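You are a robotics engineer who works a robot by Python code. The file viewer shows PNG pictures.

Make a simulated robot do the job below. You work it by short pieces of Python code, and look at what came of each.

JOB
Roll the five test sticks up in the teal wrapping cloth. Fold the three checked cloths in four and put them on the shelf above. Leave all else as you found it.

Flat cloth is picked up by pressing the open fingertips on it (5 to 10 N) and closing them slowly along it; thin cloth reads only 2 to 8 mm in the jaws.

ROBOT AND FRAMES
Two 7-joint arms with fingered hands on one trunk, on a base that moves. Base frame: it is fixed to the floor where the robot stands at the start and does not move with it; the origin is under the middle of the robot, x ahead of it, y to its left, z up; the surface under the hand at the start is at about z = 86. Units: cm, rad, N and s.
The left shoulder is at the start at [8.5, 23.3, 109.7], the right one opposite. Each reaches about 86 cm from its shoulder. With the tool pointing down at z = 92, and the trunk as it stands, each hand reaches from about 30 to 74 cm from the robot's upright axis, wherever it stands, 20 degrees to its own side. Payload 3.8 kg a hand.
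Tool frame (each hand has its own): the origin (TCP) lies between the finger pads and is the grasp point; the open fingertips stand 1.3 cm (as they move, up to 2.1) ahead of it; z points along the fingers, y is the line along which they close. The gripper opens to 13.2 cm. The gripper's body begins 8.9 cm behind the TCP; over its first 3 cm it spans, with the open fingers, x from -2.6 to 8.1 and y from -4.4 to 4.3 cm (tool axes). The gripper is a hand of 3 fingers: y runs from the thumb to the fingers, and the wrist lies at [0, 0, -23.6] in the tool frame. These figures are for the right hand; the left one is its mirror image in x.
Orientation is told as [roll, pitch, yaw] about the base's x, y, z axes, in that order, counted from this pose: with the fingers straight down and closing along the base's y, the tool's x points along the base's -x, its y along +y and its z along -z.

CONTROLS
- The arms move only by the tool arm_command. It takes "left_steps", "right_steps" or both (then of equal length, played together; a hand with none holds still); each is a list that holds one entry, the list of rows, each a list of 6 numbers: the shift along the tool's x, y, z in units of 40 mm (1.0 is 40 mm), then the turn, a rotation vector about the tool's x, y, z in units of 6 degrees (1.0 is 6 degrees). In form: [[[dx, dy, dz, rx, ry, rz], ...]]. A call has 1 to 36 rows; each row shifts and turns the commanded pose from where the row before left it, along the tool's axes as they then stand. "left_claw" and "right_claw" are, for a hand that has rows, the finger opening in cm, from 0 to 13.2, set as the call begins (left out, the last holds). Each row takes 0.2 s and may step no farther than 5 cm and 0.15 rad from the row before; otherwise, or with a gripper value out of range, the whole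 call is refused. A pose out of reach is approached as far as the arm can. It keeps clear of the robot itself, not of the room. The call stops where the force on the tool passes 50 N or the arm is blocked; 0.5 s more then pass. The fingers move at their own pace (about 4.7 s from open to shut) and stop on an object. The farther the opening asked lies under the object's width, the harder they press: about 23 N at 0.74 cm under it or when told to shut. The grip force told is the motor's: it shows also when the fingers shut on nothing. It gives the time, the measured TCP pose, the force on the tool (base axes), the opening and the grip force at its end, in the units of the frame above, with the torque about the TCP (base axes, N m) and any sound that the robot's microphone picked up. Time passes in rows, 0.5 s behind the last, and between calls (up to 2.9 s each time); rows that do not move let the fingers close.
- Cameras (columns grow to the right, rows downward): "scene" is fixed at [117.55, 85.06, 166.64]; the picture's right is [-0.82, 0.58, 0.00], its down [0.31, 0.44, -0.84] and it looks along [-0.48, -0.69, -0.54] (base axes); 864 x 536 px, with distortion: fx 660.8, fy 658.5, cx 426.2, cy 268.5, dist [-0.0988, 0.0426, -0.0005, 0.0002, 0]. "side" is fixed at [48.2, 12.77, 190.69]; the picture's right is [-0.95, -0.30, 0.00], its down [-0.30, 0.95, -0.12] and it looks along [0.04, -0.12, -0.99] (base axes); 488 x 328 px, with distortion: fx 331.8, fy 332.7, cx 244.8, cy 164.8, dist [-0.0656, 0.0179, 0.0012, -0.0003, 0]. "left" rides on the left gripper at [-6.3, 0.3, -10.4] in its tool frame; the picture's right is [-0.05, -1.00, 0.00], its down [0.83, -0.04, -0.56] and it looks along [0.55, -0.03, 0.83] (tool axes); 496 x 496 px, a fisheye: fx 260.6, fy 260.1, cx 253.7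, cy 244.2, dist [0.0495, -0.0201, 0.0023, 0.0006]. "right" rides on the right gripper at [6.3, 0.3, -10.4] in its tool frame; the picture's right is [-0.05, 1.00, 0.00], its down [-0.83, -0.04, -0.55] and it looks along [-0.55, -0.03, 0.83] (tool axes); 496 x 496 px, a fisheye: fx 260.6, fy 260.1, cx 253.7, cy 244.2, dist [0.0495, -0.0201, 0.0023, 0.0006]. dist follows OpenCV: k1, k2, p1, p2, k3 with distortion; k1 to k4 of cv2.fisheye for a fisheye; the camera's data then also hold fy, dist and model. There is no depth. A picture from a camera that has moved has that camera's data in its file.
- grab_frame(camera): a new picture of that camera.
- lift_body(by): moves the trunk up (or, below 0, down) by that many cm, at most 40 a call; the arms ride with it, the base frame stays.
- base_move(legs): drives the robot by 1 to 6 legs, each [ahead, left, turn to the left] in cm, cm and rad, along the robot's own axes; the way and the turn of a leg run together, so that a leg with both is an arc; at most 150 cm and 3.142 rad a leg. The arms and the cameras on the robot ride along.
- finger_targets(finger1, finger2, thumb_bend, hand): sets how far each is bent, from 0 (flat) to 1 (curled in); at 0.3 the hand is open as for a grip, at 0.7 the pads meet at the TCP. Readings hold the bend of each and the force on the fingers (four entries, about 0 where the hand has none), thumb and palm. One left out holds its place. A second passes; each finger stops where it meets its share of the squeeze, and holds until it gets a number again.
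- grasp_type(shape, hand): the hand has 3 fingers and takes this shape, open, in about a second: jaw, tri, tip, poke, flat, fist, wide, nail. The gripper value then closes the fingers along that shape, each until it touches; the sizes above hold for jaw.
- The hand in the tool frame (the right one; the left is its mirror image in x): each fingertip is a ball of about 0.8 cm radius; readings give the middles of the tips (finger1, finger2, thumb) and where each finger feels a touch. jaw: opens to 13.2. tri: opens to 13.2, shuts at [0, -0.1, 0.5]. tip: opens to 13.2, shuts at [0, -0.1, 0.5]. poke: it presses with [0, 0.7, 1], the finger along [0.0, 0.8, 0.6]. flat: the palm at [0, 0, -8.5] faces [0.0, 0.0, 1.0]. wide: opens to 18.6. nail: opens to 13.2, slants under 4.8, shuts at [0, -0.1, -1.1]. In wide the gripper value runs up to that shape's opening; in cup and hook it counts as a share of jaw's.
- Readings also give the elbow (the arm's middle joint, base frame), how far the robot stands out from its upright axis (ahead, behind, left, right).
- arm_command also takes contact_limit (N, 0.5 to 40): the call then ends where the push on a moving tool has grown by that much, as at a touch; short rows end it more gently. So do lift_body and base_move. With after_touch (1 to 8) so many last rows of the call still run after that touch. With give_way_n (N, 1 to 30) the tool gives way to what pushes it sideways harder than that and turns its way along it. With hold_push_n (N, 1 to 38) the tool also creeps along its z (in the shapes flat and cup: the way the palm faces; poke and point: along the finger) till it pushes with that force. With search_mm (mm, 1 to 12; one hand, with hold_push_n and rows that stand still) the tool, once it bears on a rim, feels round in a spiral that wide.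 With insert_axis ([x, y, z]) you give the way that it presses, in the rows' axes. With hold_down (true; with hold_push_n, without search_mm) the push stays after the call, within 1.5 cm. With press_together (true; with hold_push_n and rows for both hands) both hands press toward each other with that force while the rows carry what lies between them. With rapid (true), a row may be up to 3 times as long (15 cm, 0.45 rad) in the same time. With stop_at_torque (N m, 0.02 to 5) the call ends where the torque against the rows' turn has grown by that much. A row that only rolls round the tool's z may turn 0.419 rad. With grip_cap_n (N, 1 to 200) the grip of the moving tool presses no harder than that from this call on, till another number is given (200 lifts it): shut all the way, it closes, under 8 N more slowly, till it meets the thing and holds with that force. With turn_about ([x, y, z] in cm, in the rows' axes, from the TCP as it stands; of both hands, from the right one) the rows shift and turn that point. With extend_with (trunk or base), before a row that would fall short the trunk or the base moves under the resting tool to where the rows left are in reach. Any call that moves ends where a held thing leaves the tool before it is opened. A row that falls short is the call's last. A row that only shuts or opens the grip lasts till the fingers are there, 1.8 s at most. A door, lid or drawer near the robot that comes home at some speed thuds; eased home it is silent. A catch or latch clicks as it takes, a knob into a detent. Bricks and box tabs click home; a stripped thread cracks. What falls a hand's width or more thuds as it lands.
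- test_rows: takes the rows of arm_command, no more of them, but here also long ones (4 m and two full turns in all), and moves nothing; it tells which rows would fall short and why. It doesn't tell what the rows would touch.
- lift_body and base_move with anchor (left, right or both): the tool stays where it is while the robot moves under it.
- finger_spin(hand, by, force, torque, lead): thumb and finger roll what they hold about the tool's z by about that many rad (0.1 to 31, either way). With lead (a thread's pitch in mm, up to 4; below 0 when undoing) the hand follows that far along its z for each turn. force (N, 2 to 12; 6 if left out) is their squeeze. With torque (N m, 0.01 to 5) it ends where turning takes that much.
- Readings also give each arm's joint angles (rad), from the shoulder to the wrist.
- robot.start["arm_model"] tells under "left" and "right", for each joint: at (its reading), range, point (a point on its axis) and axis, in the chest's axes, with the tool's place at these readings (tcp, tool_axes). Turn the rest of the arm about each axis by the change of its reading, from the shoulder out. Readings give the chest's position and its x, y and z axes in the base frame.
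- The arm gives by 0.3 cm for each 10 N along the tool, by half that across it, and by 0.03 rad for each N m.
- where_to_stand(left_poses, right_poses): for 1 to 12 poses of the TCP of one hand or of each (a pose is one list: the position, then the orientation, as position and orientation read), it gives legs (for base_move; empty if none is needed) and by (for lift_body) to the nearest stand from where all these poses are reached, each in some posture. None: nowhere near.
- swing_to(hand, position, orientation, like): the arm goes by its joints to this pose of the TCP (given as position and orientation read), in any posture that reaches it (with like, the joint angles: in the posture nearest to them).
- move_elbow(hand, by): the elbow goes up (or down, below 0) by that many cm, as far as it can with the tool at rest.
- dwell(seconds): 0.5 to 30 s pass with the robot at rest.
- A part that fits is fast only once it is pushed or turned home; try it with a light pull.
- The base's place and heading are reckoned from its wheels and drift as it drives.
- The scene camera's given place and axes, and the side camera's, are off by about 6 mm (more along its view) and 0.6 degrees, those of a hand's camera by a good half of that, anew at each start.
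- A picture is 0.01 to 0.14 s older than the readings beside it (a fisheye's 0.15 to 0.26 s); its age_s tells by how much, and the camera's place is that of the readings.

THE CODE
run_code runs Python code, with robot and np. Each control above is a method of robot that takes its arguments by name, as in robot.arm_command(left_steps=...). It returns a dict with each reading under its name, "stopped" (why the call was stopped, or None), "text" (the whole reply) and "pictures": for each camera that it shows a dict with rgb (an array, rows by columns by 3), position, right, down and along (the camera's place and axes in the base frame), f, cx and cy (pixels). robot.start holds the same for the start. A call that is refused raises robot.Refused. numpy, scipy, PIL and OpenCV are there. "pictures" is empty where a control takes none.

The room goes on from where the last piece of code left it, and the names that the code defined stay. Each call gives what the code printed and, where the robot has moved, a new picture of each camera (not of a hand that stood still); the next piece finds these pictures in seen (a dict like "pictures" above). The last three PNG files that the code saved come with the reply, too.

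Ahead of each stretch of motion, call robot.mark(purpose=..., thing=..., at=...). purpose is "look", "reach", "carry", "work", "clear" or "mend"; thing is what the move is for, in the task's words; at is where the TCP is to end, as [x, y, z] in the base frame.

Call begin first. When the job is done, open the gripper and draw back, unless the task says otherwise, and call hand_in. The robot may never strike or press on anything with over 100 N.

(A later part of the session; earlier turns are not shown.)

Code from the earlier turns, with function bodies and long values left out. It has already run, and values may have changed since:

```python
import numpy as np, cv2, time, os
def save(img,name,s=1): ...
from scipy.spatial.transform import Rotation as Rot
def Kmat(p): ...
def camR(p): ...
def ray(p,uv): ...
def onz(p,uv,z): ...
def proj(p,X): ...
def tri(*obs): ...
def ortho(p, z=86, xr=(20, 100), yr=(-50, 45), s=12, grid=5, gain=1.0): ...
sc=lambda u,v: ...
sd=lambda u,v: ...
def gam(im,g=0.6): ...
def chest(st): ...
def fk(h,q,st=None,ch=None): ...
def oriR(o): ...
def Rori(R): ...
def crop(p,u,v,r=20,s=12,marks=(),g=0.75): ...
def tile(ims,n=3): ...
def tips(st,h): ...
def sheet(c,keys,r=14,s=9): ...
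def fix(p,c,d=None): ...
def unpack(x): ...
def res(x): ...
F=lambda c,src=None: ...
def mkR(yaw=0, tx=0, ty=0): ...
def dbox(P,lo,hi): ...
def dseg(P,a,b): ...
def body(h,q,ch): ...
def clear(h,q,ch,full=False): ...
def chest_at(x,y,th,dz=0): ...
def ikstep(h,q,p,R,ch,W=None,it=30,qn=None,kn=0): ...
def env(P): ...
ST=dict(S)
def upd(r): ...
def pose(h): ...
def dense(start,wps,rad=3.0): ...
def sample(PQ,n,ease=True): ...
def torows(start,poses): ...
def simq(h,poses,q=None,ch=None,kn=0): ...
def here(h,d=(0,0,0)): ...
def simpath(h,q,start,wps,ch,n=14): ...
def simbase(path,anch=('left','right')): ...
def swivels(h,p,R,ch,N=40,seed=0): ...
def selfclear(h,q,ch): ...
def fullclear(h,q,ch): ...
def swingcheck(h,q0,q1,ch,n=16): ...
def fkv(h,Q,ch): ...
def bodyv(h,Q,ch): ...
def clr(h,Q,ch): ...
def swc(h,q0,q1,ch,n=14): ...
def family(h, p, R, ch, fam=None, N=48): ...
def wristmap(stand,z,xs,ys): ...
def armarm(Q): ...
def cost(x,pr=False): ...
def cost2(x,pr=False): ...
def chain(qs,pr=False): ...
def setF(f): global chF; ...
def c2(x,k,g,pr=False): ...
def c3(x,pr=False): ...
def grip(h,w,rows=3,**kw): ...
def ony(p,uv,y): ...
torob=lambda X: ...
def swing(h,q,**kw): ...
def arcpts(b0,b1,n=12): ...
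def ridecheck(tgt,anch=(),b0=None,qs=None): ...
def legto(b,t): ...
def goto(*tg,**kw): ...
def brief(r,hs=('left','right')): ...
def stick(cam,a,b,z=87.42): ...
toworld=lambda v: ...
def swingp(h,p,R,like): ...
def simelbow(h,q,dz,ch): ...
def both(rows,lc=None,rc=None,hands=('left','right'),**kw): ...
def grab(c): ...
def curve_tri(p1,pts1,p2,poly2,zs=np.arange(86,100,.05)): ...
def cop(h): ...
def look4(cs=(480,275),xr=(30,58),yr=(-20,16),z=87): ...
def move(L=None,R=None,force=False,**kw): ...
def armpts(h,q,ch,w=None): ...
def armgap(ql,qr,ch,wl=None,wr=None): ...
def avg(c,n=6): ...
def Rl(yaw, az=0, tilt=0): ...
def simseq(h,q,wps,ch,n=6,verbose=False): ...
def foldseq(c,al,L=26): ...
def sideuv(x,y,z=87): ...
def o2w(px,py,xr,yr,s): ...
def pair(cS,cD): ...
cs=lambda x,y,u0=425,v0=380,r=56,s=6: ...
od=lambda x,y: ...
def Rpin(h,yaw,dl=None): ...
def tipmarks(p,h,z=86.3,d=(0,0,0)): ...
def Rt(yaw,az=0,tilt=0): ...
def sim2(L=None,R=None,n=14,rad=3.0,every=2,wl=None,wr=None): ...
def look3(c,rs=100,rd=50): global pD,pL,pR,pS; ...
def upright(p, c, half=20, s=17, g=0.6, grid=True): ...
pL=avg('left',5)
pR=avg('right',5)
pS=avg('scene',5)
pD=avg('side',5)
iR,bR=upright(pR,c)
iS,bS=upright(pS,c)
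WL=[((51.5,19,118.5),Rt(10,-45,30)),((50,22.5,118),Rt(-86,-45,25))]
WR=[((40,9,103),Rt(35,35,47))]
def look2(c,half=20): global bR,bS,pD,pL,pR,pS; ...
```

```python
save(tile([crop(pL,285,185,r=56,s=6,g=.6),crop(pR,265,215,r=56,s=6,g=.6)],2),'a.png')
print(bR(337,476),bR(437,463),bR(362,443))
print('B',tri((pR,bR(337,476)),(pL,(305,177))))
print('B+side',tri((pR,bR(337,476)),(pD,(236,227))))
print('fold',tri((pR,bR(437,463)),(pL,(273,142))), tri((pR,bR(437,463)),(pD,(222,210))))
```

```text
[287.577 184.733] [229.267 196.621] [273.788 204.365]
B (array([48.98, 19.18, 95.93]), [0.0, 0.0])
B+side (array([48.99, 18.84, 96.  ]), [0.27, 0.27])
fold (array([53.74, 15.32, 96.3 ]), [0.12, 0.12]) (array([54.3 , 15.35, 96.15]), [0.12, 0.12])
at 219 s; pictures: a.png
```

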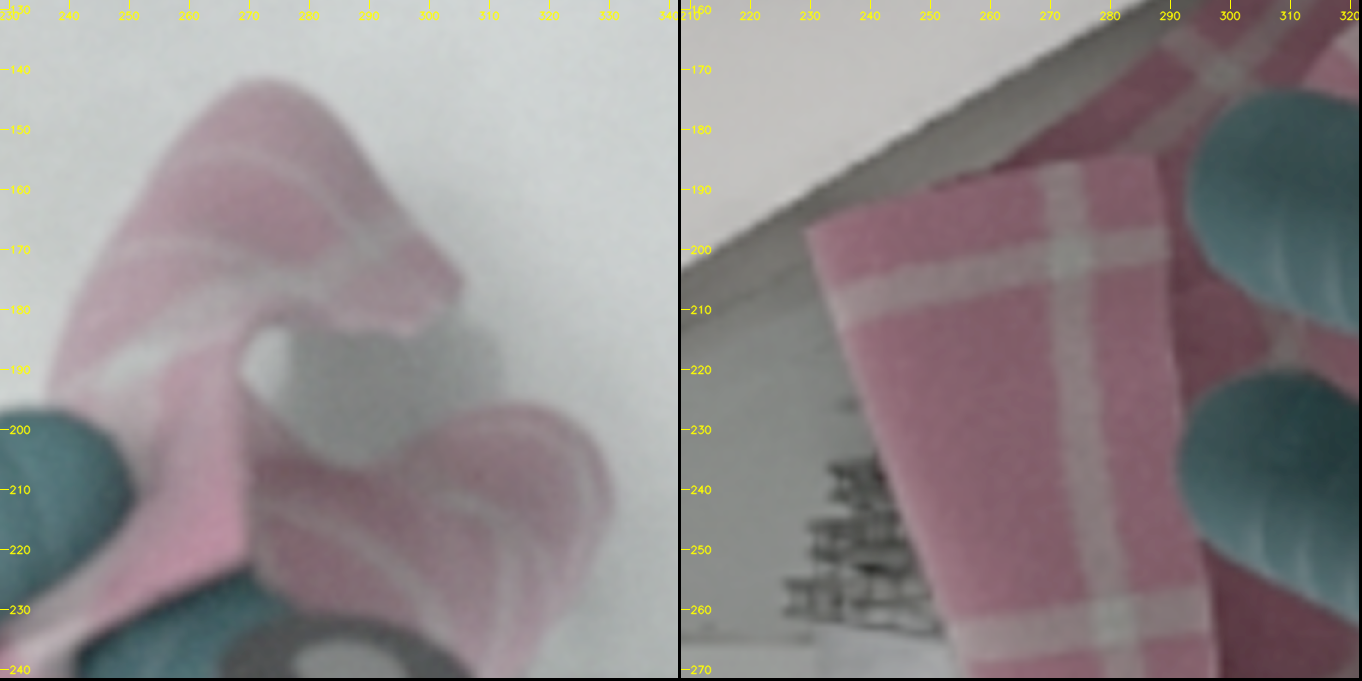

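```python
for uv in[(290,206),(303,199),(315,197),(330,208)]: print(uv,onz(pL,uv,96).round(1),onz(pL,uv,94).round(1))
print('edge up',tri((pR,(289,199)),(pL,(302,179))),tri((pR,(296,261)),(pL,(292,183))), 'cross',tri((pR,(273,201)),(pL,(291,169))))
Bc=np.array([49.0,19.15,95.95]); az=-27
u=np.array([np.cos(np.radians(-39)),np.sin(np.radians(-39)),0])
G=Bc+1.5*u+np.array([.2,.2,2.0]); Rb=Rt(az,az,48)
Pg=G-0.4*Rb[:,2]
print(Pg)
WR=[(Pg-6.5*Rb[:,2]+np.array([-.5,-1,0]),Rt(az+10,az+10,48)),(Pg-3.5*Rb[:,2],Rb)]
Q=sim2(None,WR,n=10,every=2,wr=2.8)
```

```text
(290, 206) [50.2 23.2 96. ] [50.4 23.4 94. ]
(303, 199) [48.7 22.  96. ] [48.8 22.1 94. ]
(315, 197) [47.3 21.4 96. ] [47.3 21.6 94. ]
(330, 208) [45.2 22.4 96. ] [45.1 22.6 94. ]
edge up (array([49.23, 19.48, 97.3 ]), [0.03, 0.03]) (array([ 49.61,  20.12, 103.42]), [0.06, 0.06]) cross (array([50.72, 18.55, 97.23]), [0.03, 0.03])
[50.101 18.541 98.218]
r [ 41.  11. 103.] q[ 2.07  1.23 -1.21  2.19 -1.69  0.89  2.18] e0.0 (9.2, 'shelf', 'fore') self19 |  (15.7, 'fing', 'fing')
r [ 43.  14. 103.] q[ 2.17  1.05 -1.26  2.23 -1.96  1.1   2.69] e0.0 (8.9, 'shelf', 'fore') self15 |  (13.1, 'fing', 'hand')
r [ 44.  17. 103.] q[ 2.03  0.73 -1.04  2.18 -2.15  1.58  2.92] e0.0 (5.8, 'shelf', 'upper') self11 |  (10.0, 'fing', 'hand')
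r [ 46.  20. 102.] q[ 1.91  0.38 -0.9   2.02 -2.42  1.98  2.96] e0.0 (13.6, 'shelf', 'upper') self10 |  (7.8, 'fing', 'hand')
r [ 49.  20. 101.] q[ 1.9   0.29 -0.93  1.88 -2.52  1.99  2.98] e2.6 (14.0, 'table', 'upper') self10 |  (7.0, 'fing', 'hand')
at 219 s; pictures: none, as the robot has not moved
```

```python
def Rz(a): return Rot.from_euler('z',a,degrees=True).as_matrix()
def uv2(a): return np.array([np.cos(np.radians(a)),np.sin(np.radians(a)),0.])
H,RH=pose('left'); H2=np.array([49.0,16.5,118.0]); RH2=Rz(32)@RH
B2=H2+Rz(32)@(Bc-H); az=27; Rb=Rt(az,az,48)
def airpinch(B,az,Rb,ins=1.6,lat=.9,up=2.0): return B+ins*uv2(az)-lat*uv2(az+90)+np.array([0,0,up])-.45*Rb[:,2]
Pg=airpinch(B2,az,Rb); print(B2,Pg)
WL=[(H2,RH2)]; WR=[(Pg-4.5*uv2(az)+np.array([0,0,1.5]),Rb)]
Q=sim2(WL,WR,n=7,every=2,wr=2.6)
```

```text
[49.886 13.044 96.04 ] [51.422 12.817 98.341]
l [ 50.  21. 118.] q[ 2.41  1.13 -1.06  1.72 -1.42  1.86 -1.18] e0.0 (11.9, 'beak', 'upper') self18 | r [ 42.   9. 102.] q[ 1.98  1.24 -1.17  2.07 -1.47  0.84  1.77] e0.0 (6.8, 'shelf', 'fore') self19 |  (16.0, 'fing', 'fing')
l [ 49.  19. 118.] q[ 2.46  1.02 -1.12  1.65 -1.46  1.91 -0.98] e0.0 (12.6, 'beak', 'upper') self17 | r [ 45.  10. 101.] q[ 1.99  1.17 -1.21  2.02 -1.58  0.82  1.87] e0.0 (6.5, 'shelf', 'fore') self19 |  (13.2, 'fing', 'hand')
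l [ 49.  17. 118.] q[ 2.5   0.93 -1.18  1.55 -1.48  1.95 -0.82] e0.0 (13.2, 'beak', 'upper') self16 | r [ 47.  11. 100.] q[ 2.    1.1  -1.24  1.98 -1.67  0.81  1.96] e0.0 (6.2, 'shelf', 'fore') self18 |  (10.7, 'fing', 'hand')
l [ 49.  17. 118.] q[ 2.51  0.9  -1.19  1.53 -1.49  1.96 -0.79] e0.0 (13.4, 'beak', 'upper') self16 | r [ 47.  11. 100.] q[ 2.    1.08 -1.24  1.96 -1.69  0.81  1.98] e0.0 (6.2, 'shelf', 'fore') self18 |  (10.2, 'fing', 'hand')
at 219 s; pictures: none, as the robot has not moved
```

```python
H2=np.array([49.5,17.5,117.3]); RH2=Rot.from_rotvec(np.radians(3)*uv2(-50-90)).as_matrix()@Rz(32)@RH
print(RH2[:,2].round(2),(Rz(32)@RH)[:,2].round(2))
B2=H2+Rz(32)@(Bc-H); Pg=airpinch(B2,az,Rb)
r=move(L=[(H2,RH2)],R=[(Pg-4.5*uv2(az)+np.array([0,0,1.5]),Rb)],n=7,hold=2,rc=2.6)
look2(B2+np.array([0,0,5]),12)
print(B2, proj(pR,B2[None]),proj(pL,B2[None]))
```

```text
[ 0.44 -0.13 -0.89] [ 0.41 -0.1  -0.91]
t 221.8 stopped: None
  left [ 49.53  17.53 117.38] [ 17.8 -21.7 -57.4] F [-0.2, -1.0, 0.0] w 0.0 gf 23.4 elb [ 46.  48. 128.] q [ 2.57  0.99 -1.31  1.63 -1.45  1.84 -0.75] (13.8, 'beak', 'upper')
  right [47.92 11.81 99.17] [  0.1 -47.9  26.8] F [-0.3, -0.3, 0.8] w 2.64 gf 0.1 elb [  9. -15. 114.] q [ 1.99  1.04 -1.24  1.96 -1.73  0.82  2.02] (6.4, 'shelf', 'fore')
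[50.386 14.044 95.34 ] [[264.311 171.478]] [[305.874 187.031]]
at 222 s; pictures: scene, right, left, side, a.png
```

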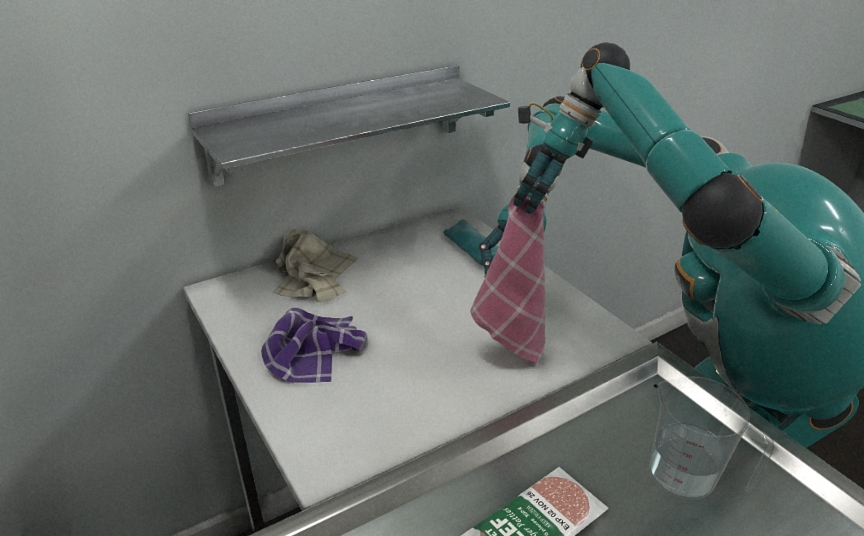

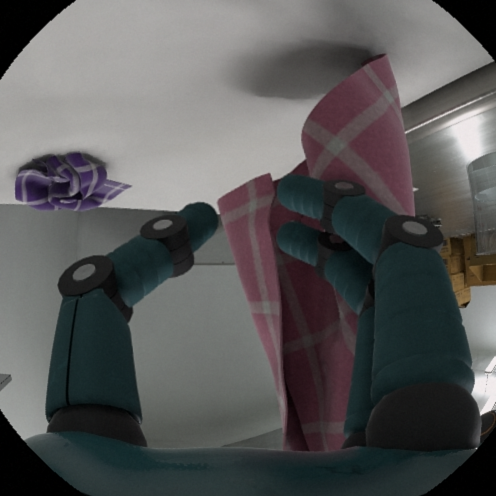

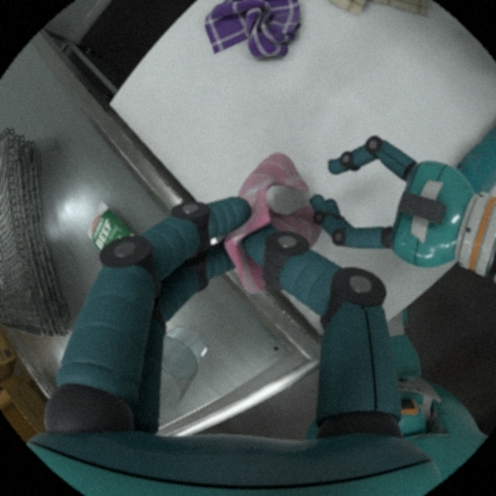

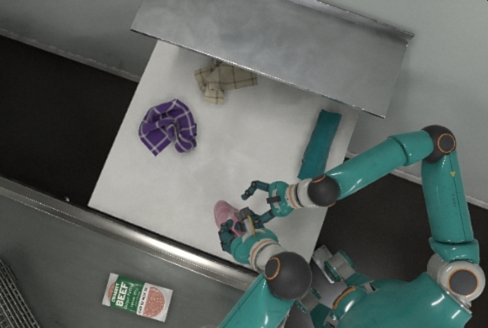

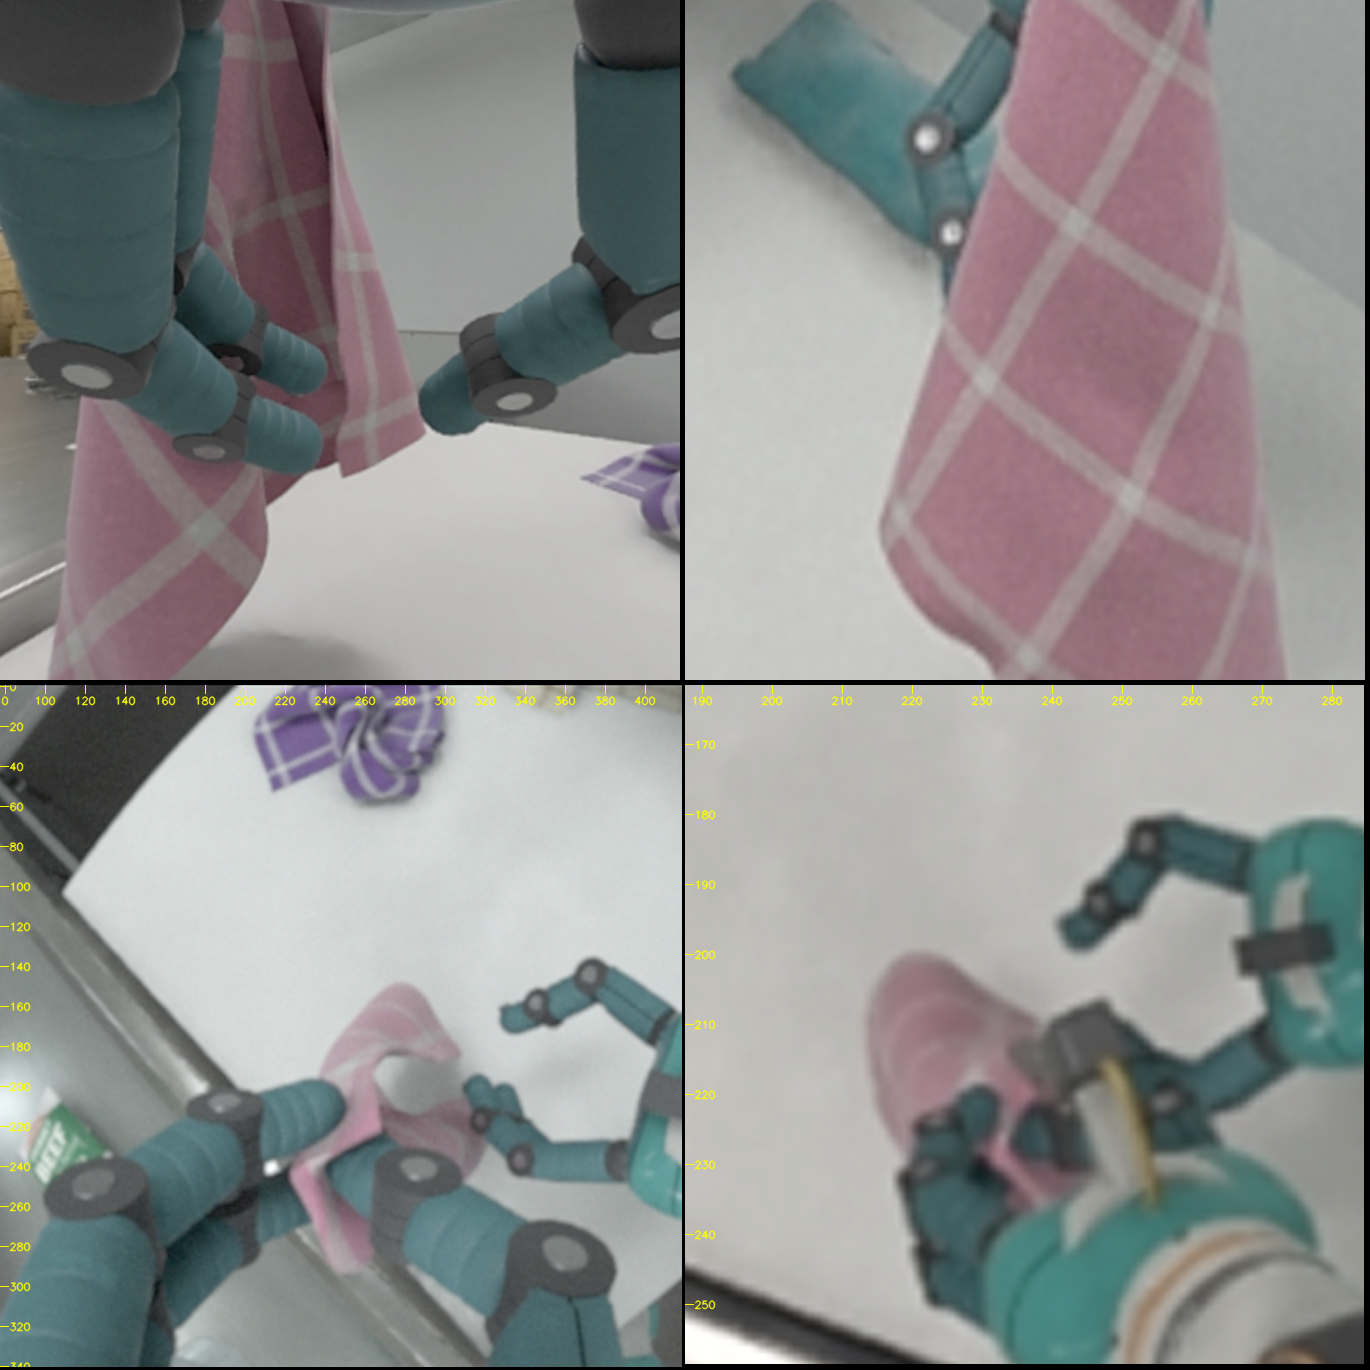

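```python
Bn,e=tri((pR,bR(342,477)),(pL,(307.5,184))); print(Bn,e,bR(342,477))
print('fold',tri((pR,bR(426,433)),(pL,(279,148))))
p,R=pose('right'); print('B in tool',(R.T@(Bn-p)).round(2))
T=tips(ST,'right'); print(T.round(2),proj(pL,T),proj(pR,T))
save(tile([crop(pL,305,190,r=56,s=6,g=.6,marks=proj(pL,T)),crop(pR,250,200,r=56,s=6,g=.6,marks=proj(pR,T))],2),'a.png')
Pg=airpinch(Bn,27,Rb); print(Pg,(Rb.T@(Bn-Pg)).round(2))
```

```text
[50.4  13.76 95.55] [0.17, 0.17] [262.928 173.841]
fold (array([56.3 , 12.62, 95.58]), [0.03, 0.03])
B in tool [0.61 0.61 4.72]
[[46.58 13.47 98.  ]
 [47.99 14.18 99.75]
 [49.2   9.98 98.93]] [[331.621 204.808]
 [318.561 200.949]
 [335.923 166.625]] [[296.111 192.79 ]
 [294.324 239.169]
 [200.13  222.466]]
[51.936 13.533 97.851] [2.56 0.9  0.6 ]
at 222 s; pictures: a.png
```

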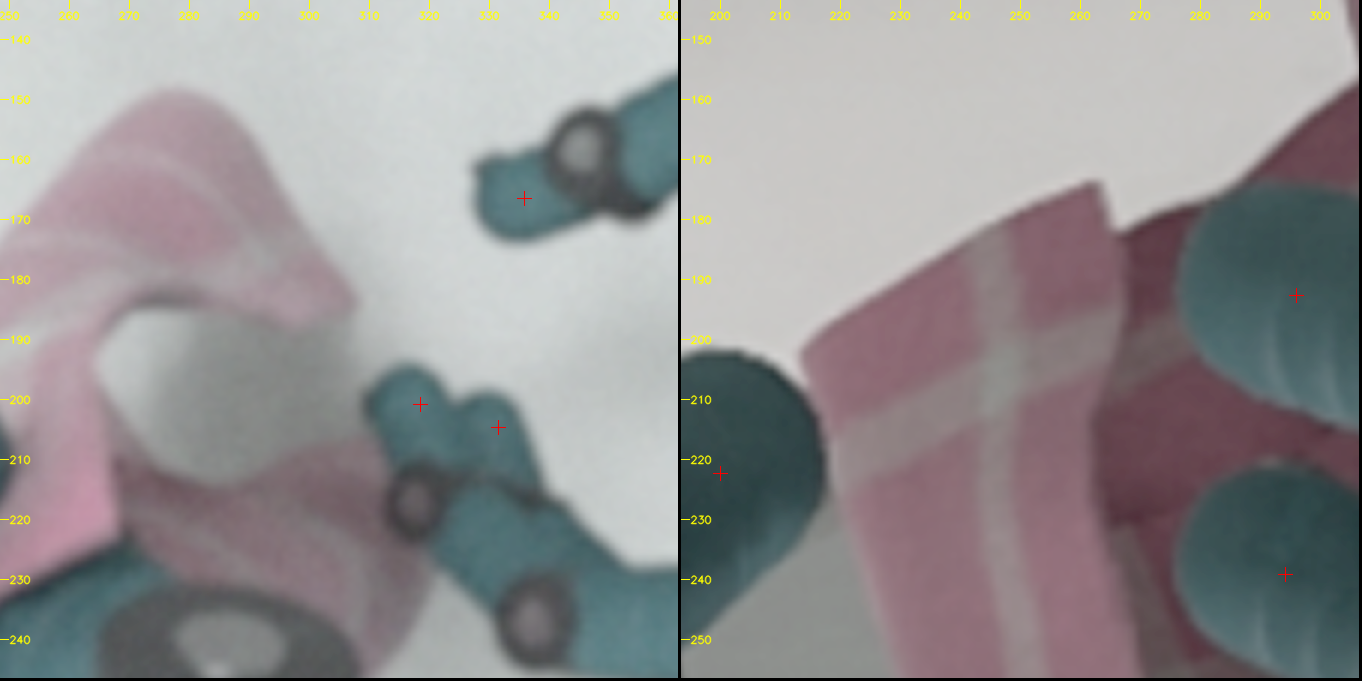

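```python
Pg=airpinch(Bn,27,Rb,ins=1.8,lat=.55,up=1.9)
r=move(R=[(Pg,Rb)],n=5,hold=1)
p0=grab('right'); p1=grab('left')
r=grip('right',0,rows=7); print(ST['right_fingertips'])
pR=grab('right'); pL=grab('left')
save(tile([crop(p0,250,220,r=85,s=4,g=.6),crop(p1,290,190,r=56,s=6,g=.6),crop(pR,250,220,r=85,s=4,g=.6),crop(pL,290,190,r=56,s=6,g=.6)],2),'a.png')
```

```text
t 224.6 stopped: None
  right [51.96 13.98 97.78] [ -0.5 -48.1  27.4] F [0.1, 0.0, 0.7] w 2.64 gf 0.1 elb [ 13. -13. 112.] q [ 1.99  0.9  -1.26  1.82 -1.78  0.81  2.01] (6.2, 'shelf', 'fore')
t 227.7 stopped: None
  right [51.95 13.95 97.79] [ -0.5 -48.1  27.3] F [0.2, -0.1, 0.6] w 0.0 gf 22.7 elb [ 13. -13. 112.] q [ 1.99  0.9  -1.26  1.82 -1.78  0.81  2.01] (6.2, 'shelf', 'fore')
[[1.15, 0.32, 0.54], [-1.26, 0.51, 0.69], [0.03, -0.59, 0.32]]
at 228 s; pictures: scene, right, side, a.png
```

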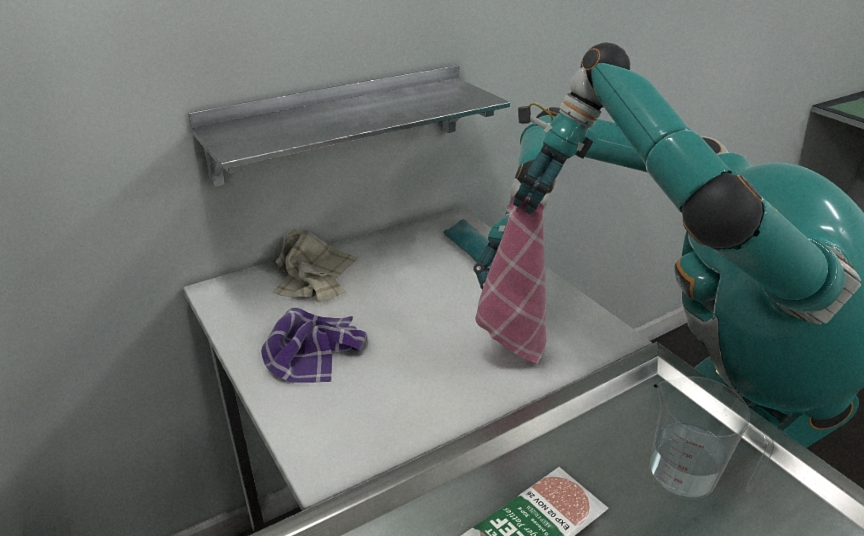

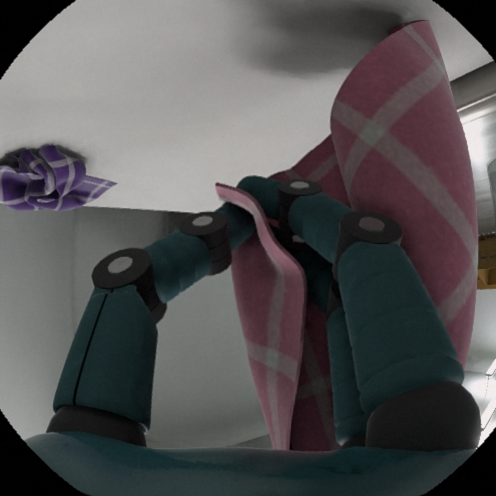

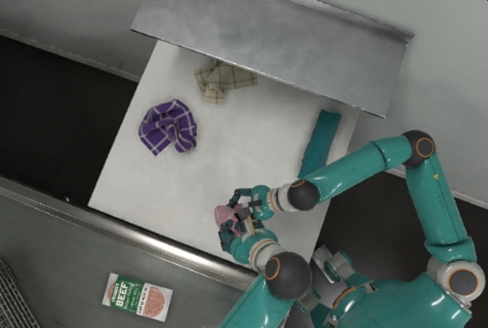

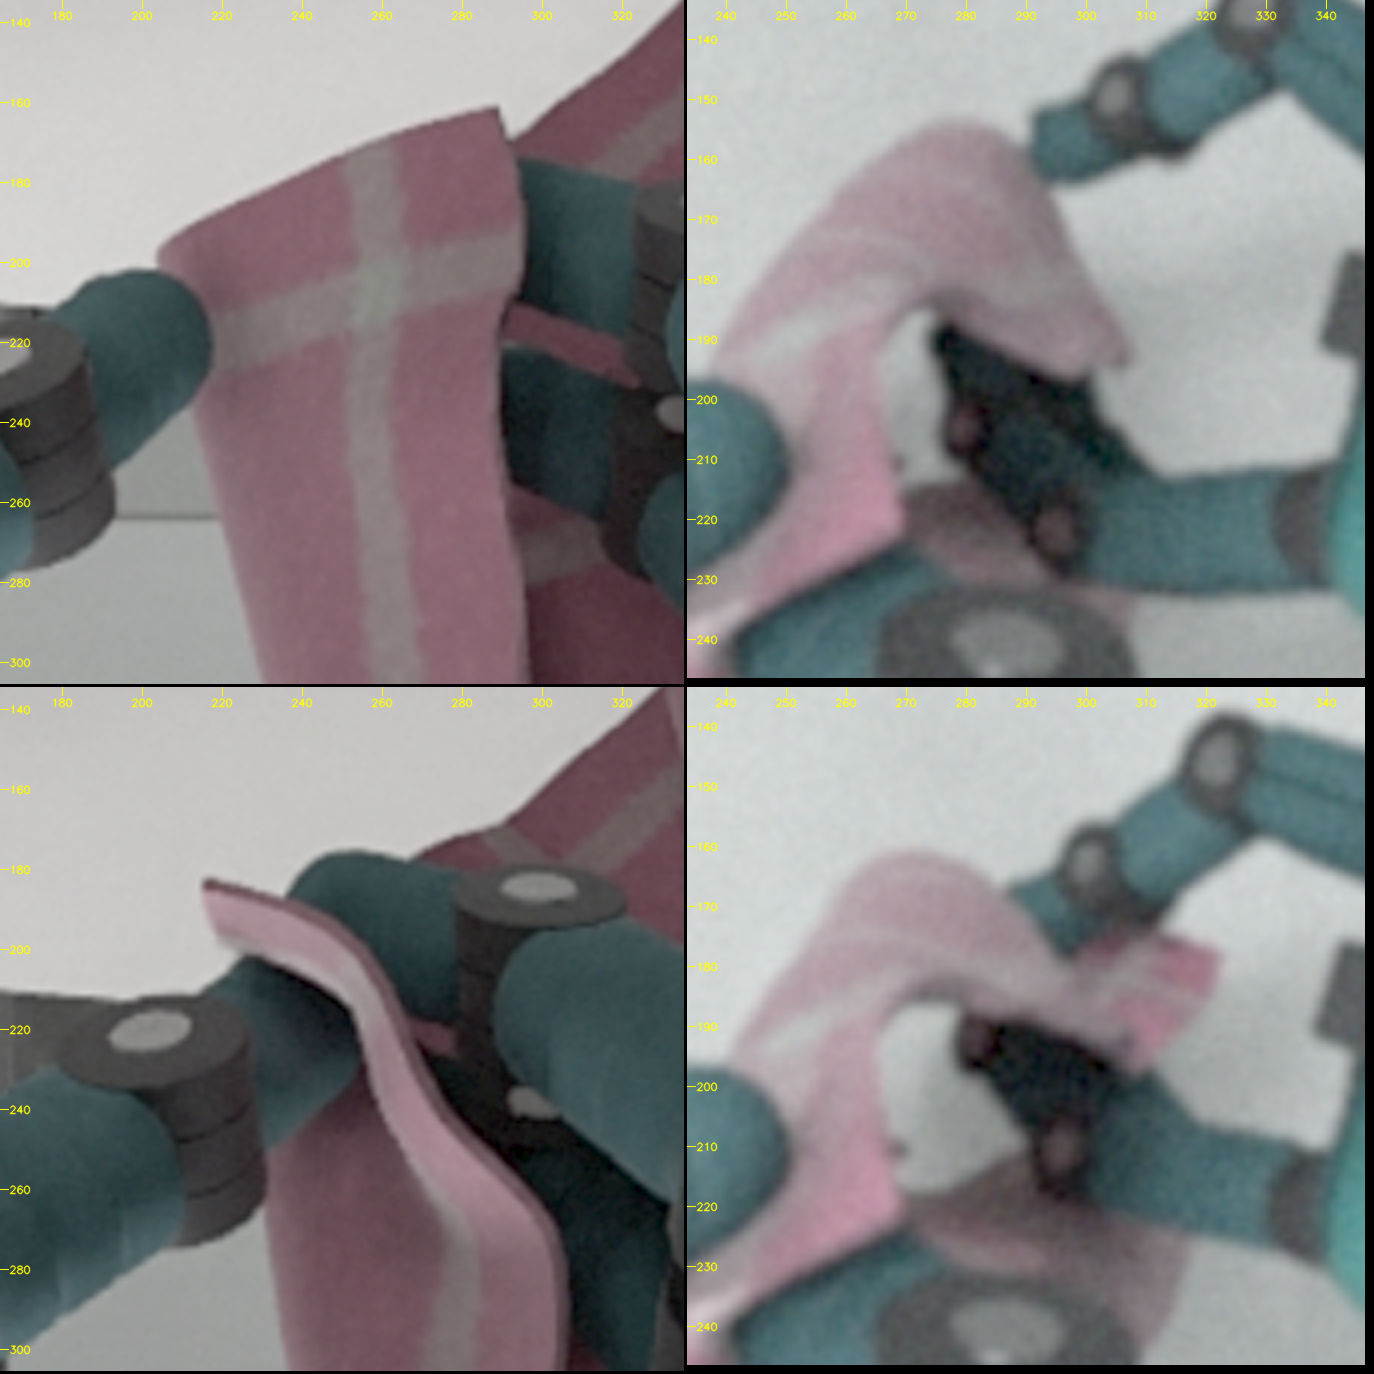

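```python
AL=-22; dv=uv2(AL); ev=uv2(AL+90); Zv=np.array([0,0,1.])
c0=np.array([45,12.5,0.])
WL=[((49.5,20,115),Rt(-115,-25,28)),(c0+9.4*ev+113*Zv,Rt(-172,AL,28))]
WR=[((46,6.5,104),Rt(48,5,36)),(c0-9.4*ev+113*Zv,Rt(68,AL,30))]
Q=sim2(WL,WR,n=18,every=2)
pl=sample(dense(pose('left'),WL),18); pr=sample(dense(pose('right'),WR),18)
print([round(float(np.linalg.norm(a[0]-b[0])),1) for a,b in zip(pl,pr)])
```

```text
l [ 50.  18. 117.] q[ 2.56  1.01 -1.3   1.68 -1.46  1.83 -0.93] e0.0 (13.6, 'beak', 'upper') self17 | r [51. 13. 99.] q[ 2.04  0.93 -1.27  1.84 -1.74  0.88  1.93] e0.0 (5.7, 'shelf', 'fore') self17 |  (8.0, 'fing', 'hand')
l [ 50.  19. 116.] q[ 2.54  1.05 -1.28  1.72 -1.46  1.81 -1.16] e0.0 (13.3, 'beak', 'upper') self17 | r [ 50.  11. 100.] q[ 2.09  0.97 -1.28  1.85 -1.69  0.96  1.83] e0.0 (5.6, 'shelf', 'fore') self17 |  (8.1, 'fing', 'hand')
l [ 50.  19. 116.] q[ 2.52  1.07 -1.27  1.76 -1.46  1.8  -1.39] e0.0 (13.0, 'beak', 'upper') self17 | r [ 48.   9. 102.] q[ 2.14  1.   -1.28  1.87 -1.66  1.04  1.74] e0.0 (5.8, 'shelf', 'fore') self17 |  (9.0, 'fing', 'hand')
l [ 50.  20. 115.] q[ 2.5   1.1  -1.25  1.8  -1.46  1.79 -1.63] e0.0 (12.7, 'beak', 'upper') self18 | r [ 47.   8. 103.] q[ 2.2   1.03 -1.29  1.88 -1.64  1.12  1.64] e0.0 (6.3, 'shelf', 'fore') self18 |  (8.3, 'cam', 'hand')
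l [ 49.  20. 115.] q[ 2.48  1.12 -1.24  1.83 -1.45  1.78 -1.87] e0.0 (12.5, 'beak', 'upper') self18 | r [ 46.   6. 105.] q[ 2.25  1.05 -1.3   1.88 -1.6   1.21  1.54] e0.0 (7.1, 'shelf', 'fore') self18 |  (7.4, 'cam', 'hand')
l [ 49.  20. 114.] q[ 2.47  1.12 -1.23  1.85 -1.45  1.79 -2.1 ] e0.0 (12.4, 'beak', 'upper') self18 | r [ 44.   6. 107.] q[ 2.32  1.05 -1.3   1.86 -1.55  1.31  1.42] e0.0 (8.2, 'shelf', 'fore') self18 |  (6.7, 'cam', 'hand')
l [ 49.  21. 114.] q[ 2.46  1.13 -1.23  1.87 -1.46  1.79 -2.32] e0.0 (12.3, 'beak', 'upper') self18 | r [ 43.   5. 109.] q[ 2.38  1.05 -1.3   1.83 -1.52  1.41  1.31] e0.0 (9.6, 'shelf', 'fore') self17 |  (6.8, 'cam', 'hand')
l [ 49.  21. 113.] q[ 2.45  1.13 -1.22  1.9  -1.46  1.8  -2.55] e0.0 (12.2, 'beak', 'upper') self18 | r [ 42.   4. 112.] q[ 2.44  1.04 -1.3   1.8  -1.49  1.5   1.2 ] e0.0 (10.9, 'shelf', 'fore') self17 |  (8.3, 'cam', 'hand')
l [ 49.  21. 113.] q[ 2.45  1.14 -1.22  1.91 -1.46  1.8  -2.69] e0.0 (12.1, 'beak', 'upper') self18 | r [ 41.   4. 113.] q[ 2.48  1.03 -1.3   1.78 -1.48  1.55  1.13] e0.0 (11.7, 'shelf', 'fore') self17 |  (9.6, 'cam', 'hand')
[19.6, 18.9, 18.3, 17.8, 17.5, 17.3, 17.3, 17.4, 17.5, 17.4, 17.3, 17.2, 17.2, 17.4, 17.7, 18.1, 18.5, 18.8]
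at 228 s; pictures: none, as the robot has not moved
```

```python
robot.mark(purpose='work',thing='pink checked cloth',at=list((c0+113*Zv).round(1)))
r=move(L=WL,R=WR,n=18,hold=2)
look3((45,12.5,102))
print(ST['left_fingertips'],ST['right_fingertips'])
```

```text
t 231.7 stopped: None
  left [ 48.48  21.18 112.98] [  15.    23.5 -168.5] F [-0.5, -0.9, 0.1] w 0.0 gf 23.4 elb [ 48.  52. 125.] q [ 2.45  1.13 -1.22  1.91 -1.46  1.8  -2.68] (12.1, 'beak', 'upper')
  right [ 41.55   3.7  112.97] [-30.1  -0.1  68.1] F [0.2, 0.0, 0.1] w 0.0 gf 22.4 elb [  8. -11. 126.] q [ 2.48  1.03 -1.31  1.78 -1.48  1.54  1.13] (11.7, 'shelf', 'fore')
[[-1.17, 0.29, 0.38], [1.14, 0.62, 0.35], [0.03, -0.69, 0.31]] [[1.18, 0.11, 0.38], [-1.26, 0.51, 0.69], [0.02, -0.37, 0.29]]
at 232 s; pictures: scene, right, left, side, a.png
```

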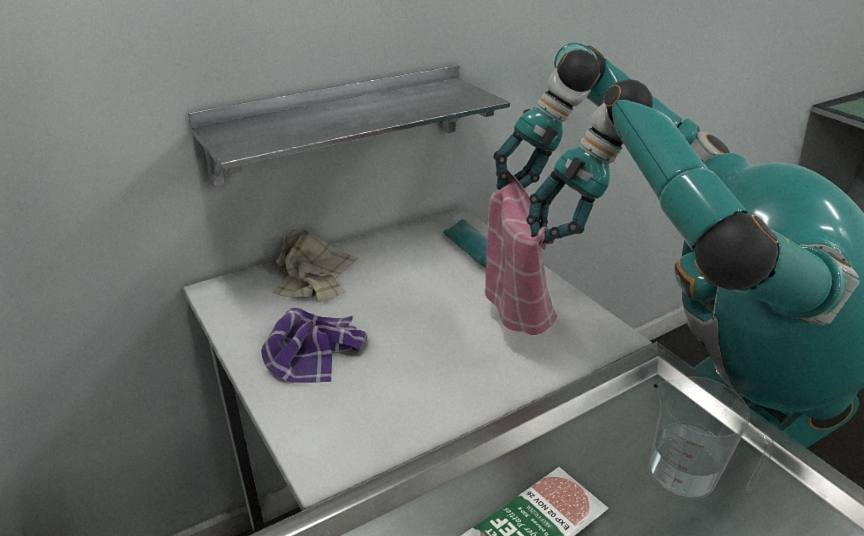

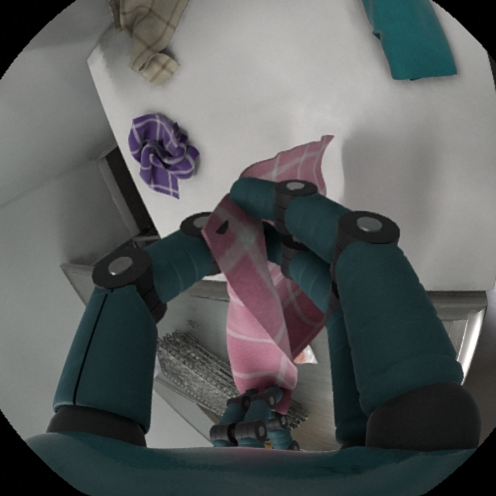

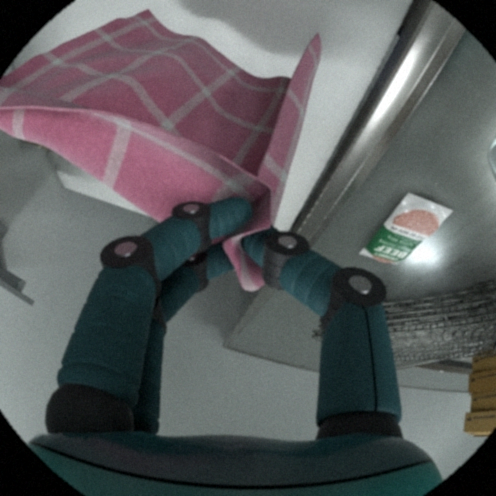

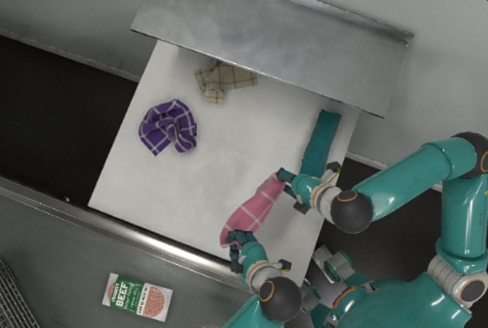

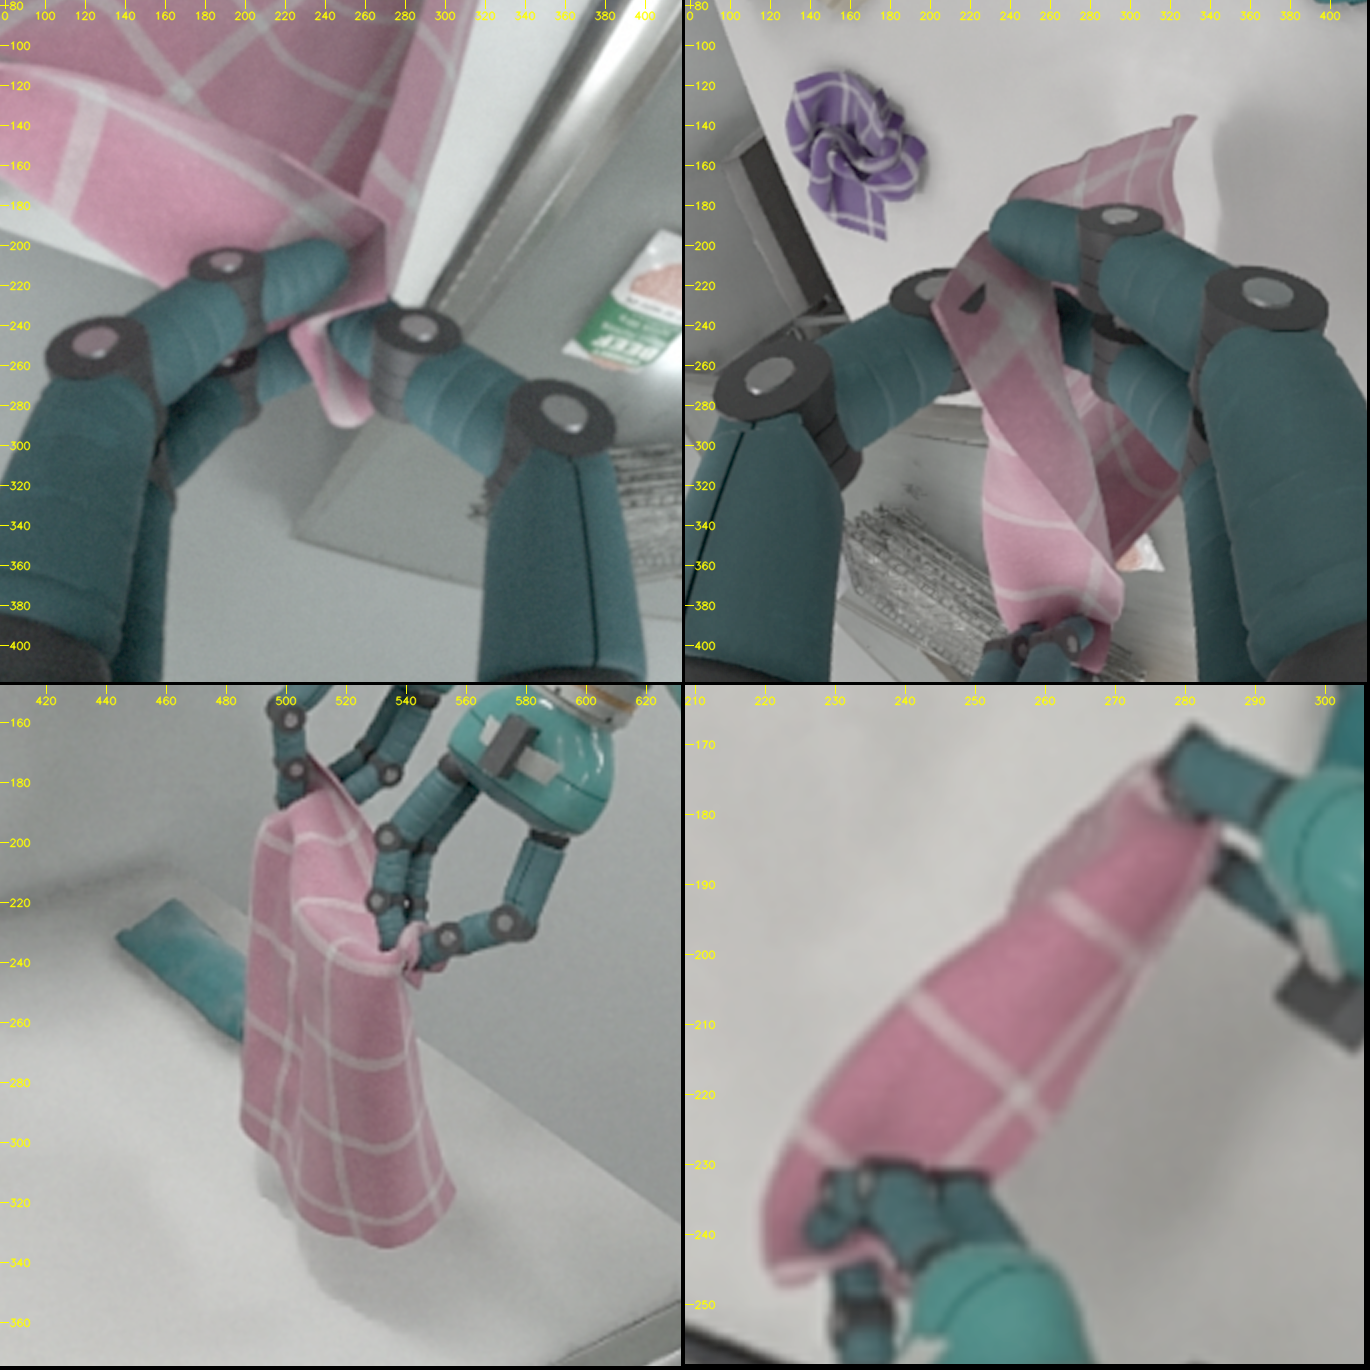

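```python
save(tile([crop(pL,250,100,r=113,s=3,g=.6),crop(pS,520,290,r=56,s=6,g=.6),crop(pR,290,180,r=56,s=6,g=.6),crop(pL,100,80,r=113,s=3,g=.6)],2),'a.png')
loc=lambda P:np.round([(P-c0)@dv,(P-c0)@ev,P[2]],1)
D_,e=tri((pS,(556,316)),(pL,(318,33))); print('D',D_,e,loc(D_))
C_,e=tri((pR,(333,136)),(pL,(150,10))); print('C',C_,e,loc(C_))
for uv in[(556,316),(548,330),(535,335),(520,332),(508,326),(502,315),(497,305),(485,295)]: print(uv,loc(onz(pS,uv,D_[2])),loc(onz(pS,uv,D_[2]+1)))
for uv in[(318,33),(305,55),(290,78),(262,78),(240,70),(205,38),(165,28),(150,10)]: print(uv,loc(onz(pL,uv,D_[2])),loc(onz(pL,uv,D_[2]+1)))
```

```text
D [43.07 21.85 94.46] [0.24, 0.24] [-5.3  7.9 94.5]
C [43.7   3.11 90.1 ] [0.09, 0.09] [ 2.3 -9.2 90.1]
(556, 316) [-5.1  7.8 94.5] [-4.5  9.  95.5]
(548, 330) [-2.2 11.3 94.5] [-1.6 12.4 95.5]
(535, 335) [ 0.5 12.1 94.5] [ 1.1 13.2 95.5]
(520, 332) [ 2.8 10.7 94.5] [ 3.3 11.9 95.5]
(508, 326) [ 4.3  8.6 94.5] [ 4.8  9.8 95.5]
(502, 315) [ 4.3  5.4 94.5] [ 4.8  6.6 95.5]
(497, 305) [ 4.2  2.3 94.5] [ 4.7  3.6 95.5]
(485, 295) [ 5.4 -1.2 94.5] [ 5.9  0.1 95.5]
(318, 33) [-5.5  8.1 94.5] [-5.7  8.  95.5]
(305, 55) [-3.1  8.4 94.5] [-3.3  8.4 95.5]
(290, 78) [-0.3  8.7 94.5] [-0.7  8.6 95.5]
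(262, 78) [ 1.4  6.5 94.5] [ 1.   6.5 95.5]
(240, 70) [ 1.9  4.3 94.5] [ 1.5  4.4 95.5]
(205, 38) [ 0.8 -0.3 94.5] [ 0.4 -0.1 95.5]
(165, 28) [ 1.7 -4.6 94.5] [ 1.3 -4.2 95.5]
(150, 10) [ 0.6 -6.9 94.5] [ 0.2 -6.4 95.5]
at 232 s; pictures: a.png
```

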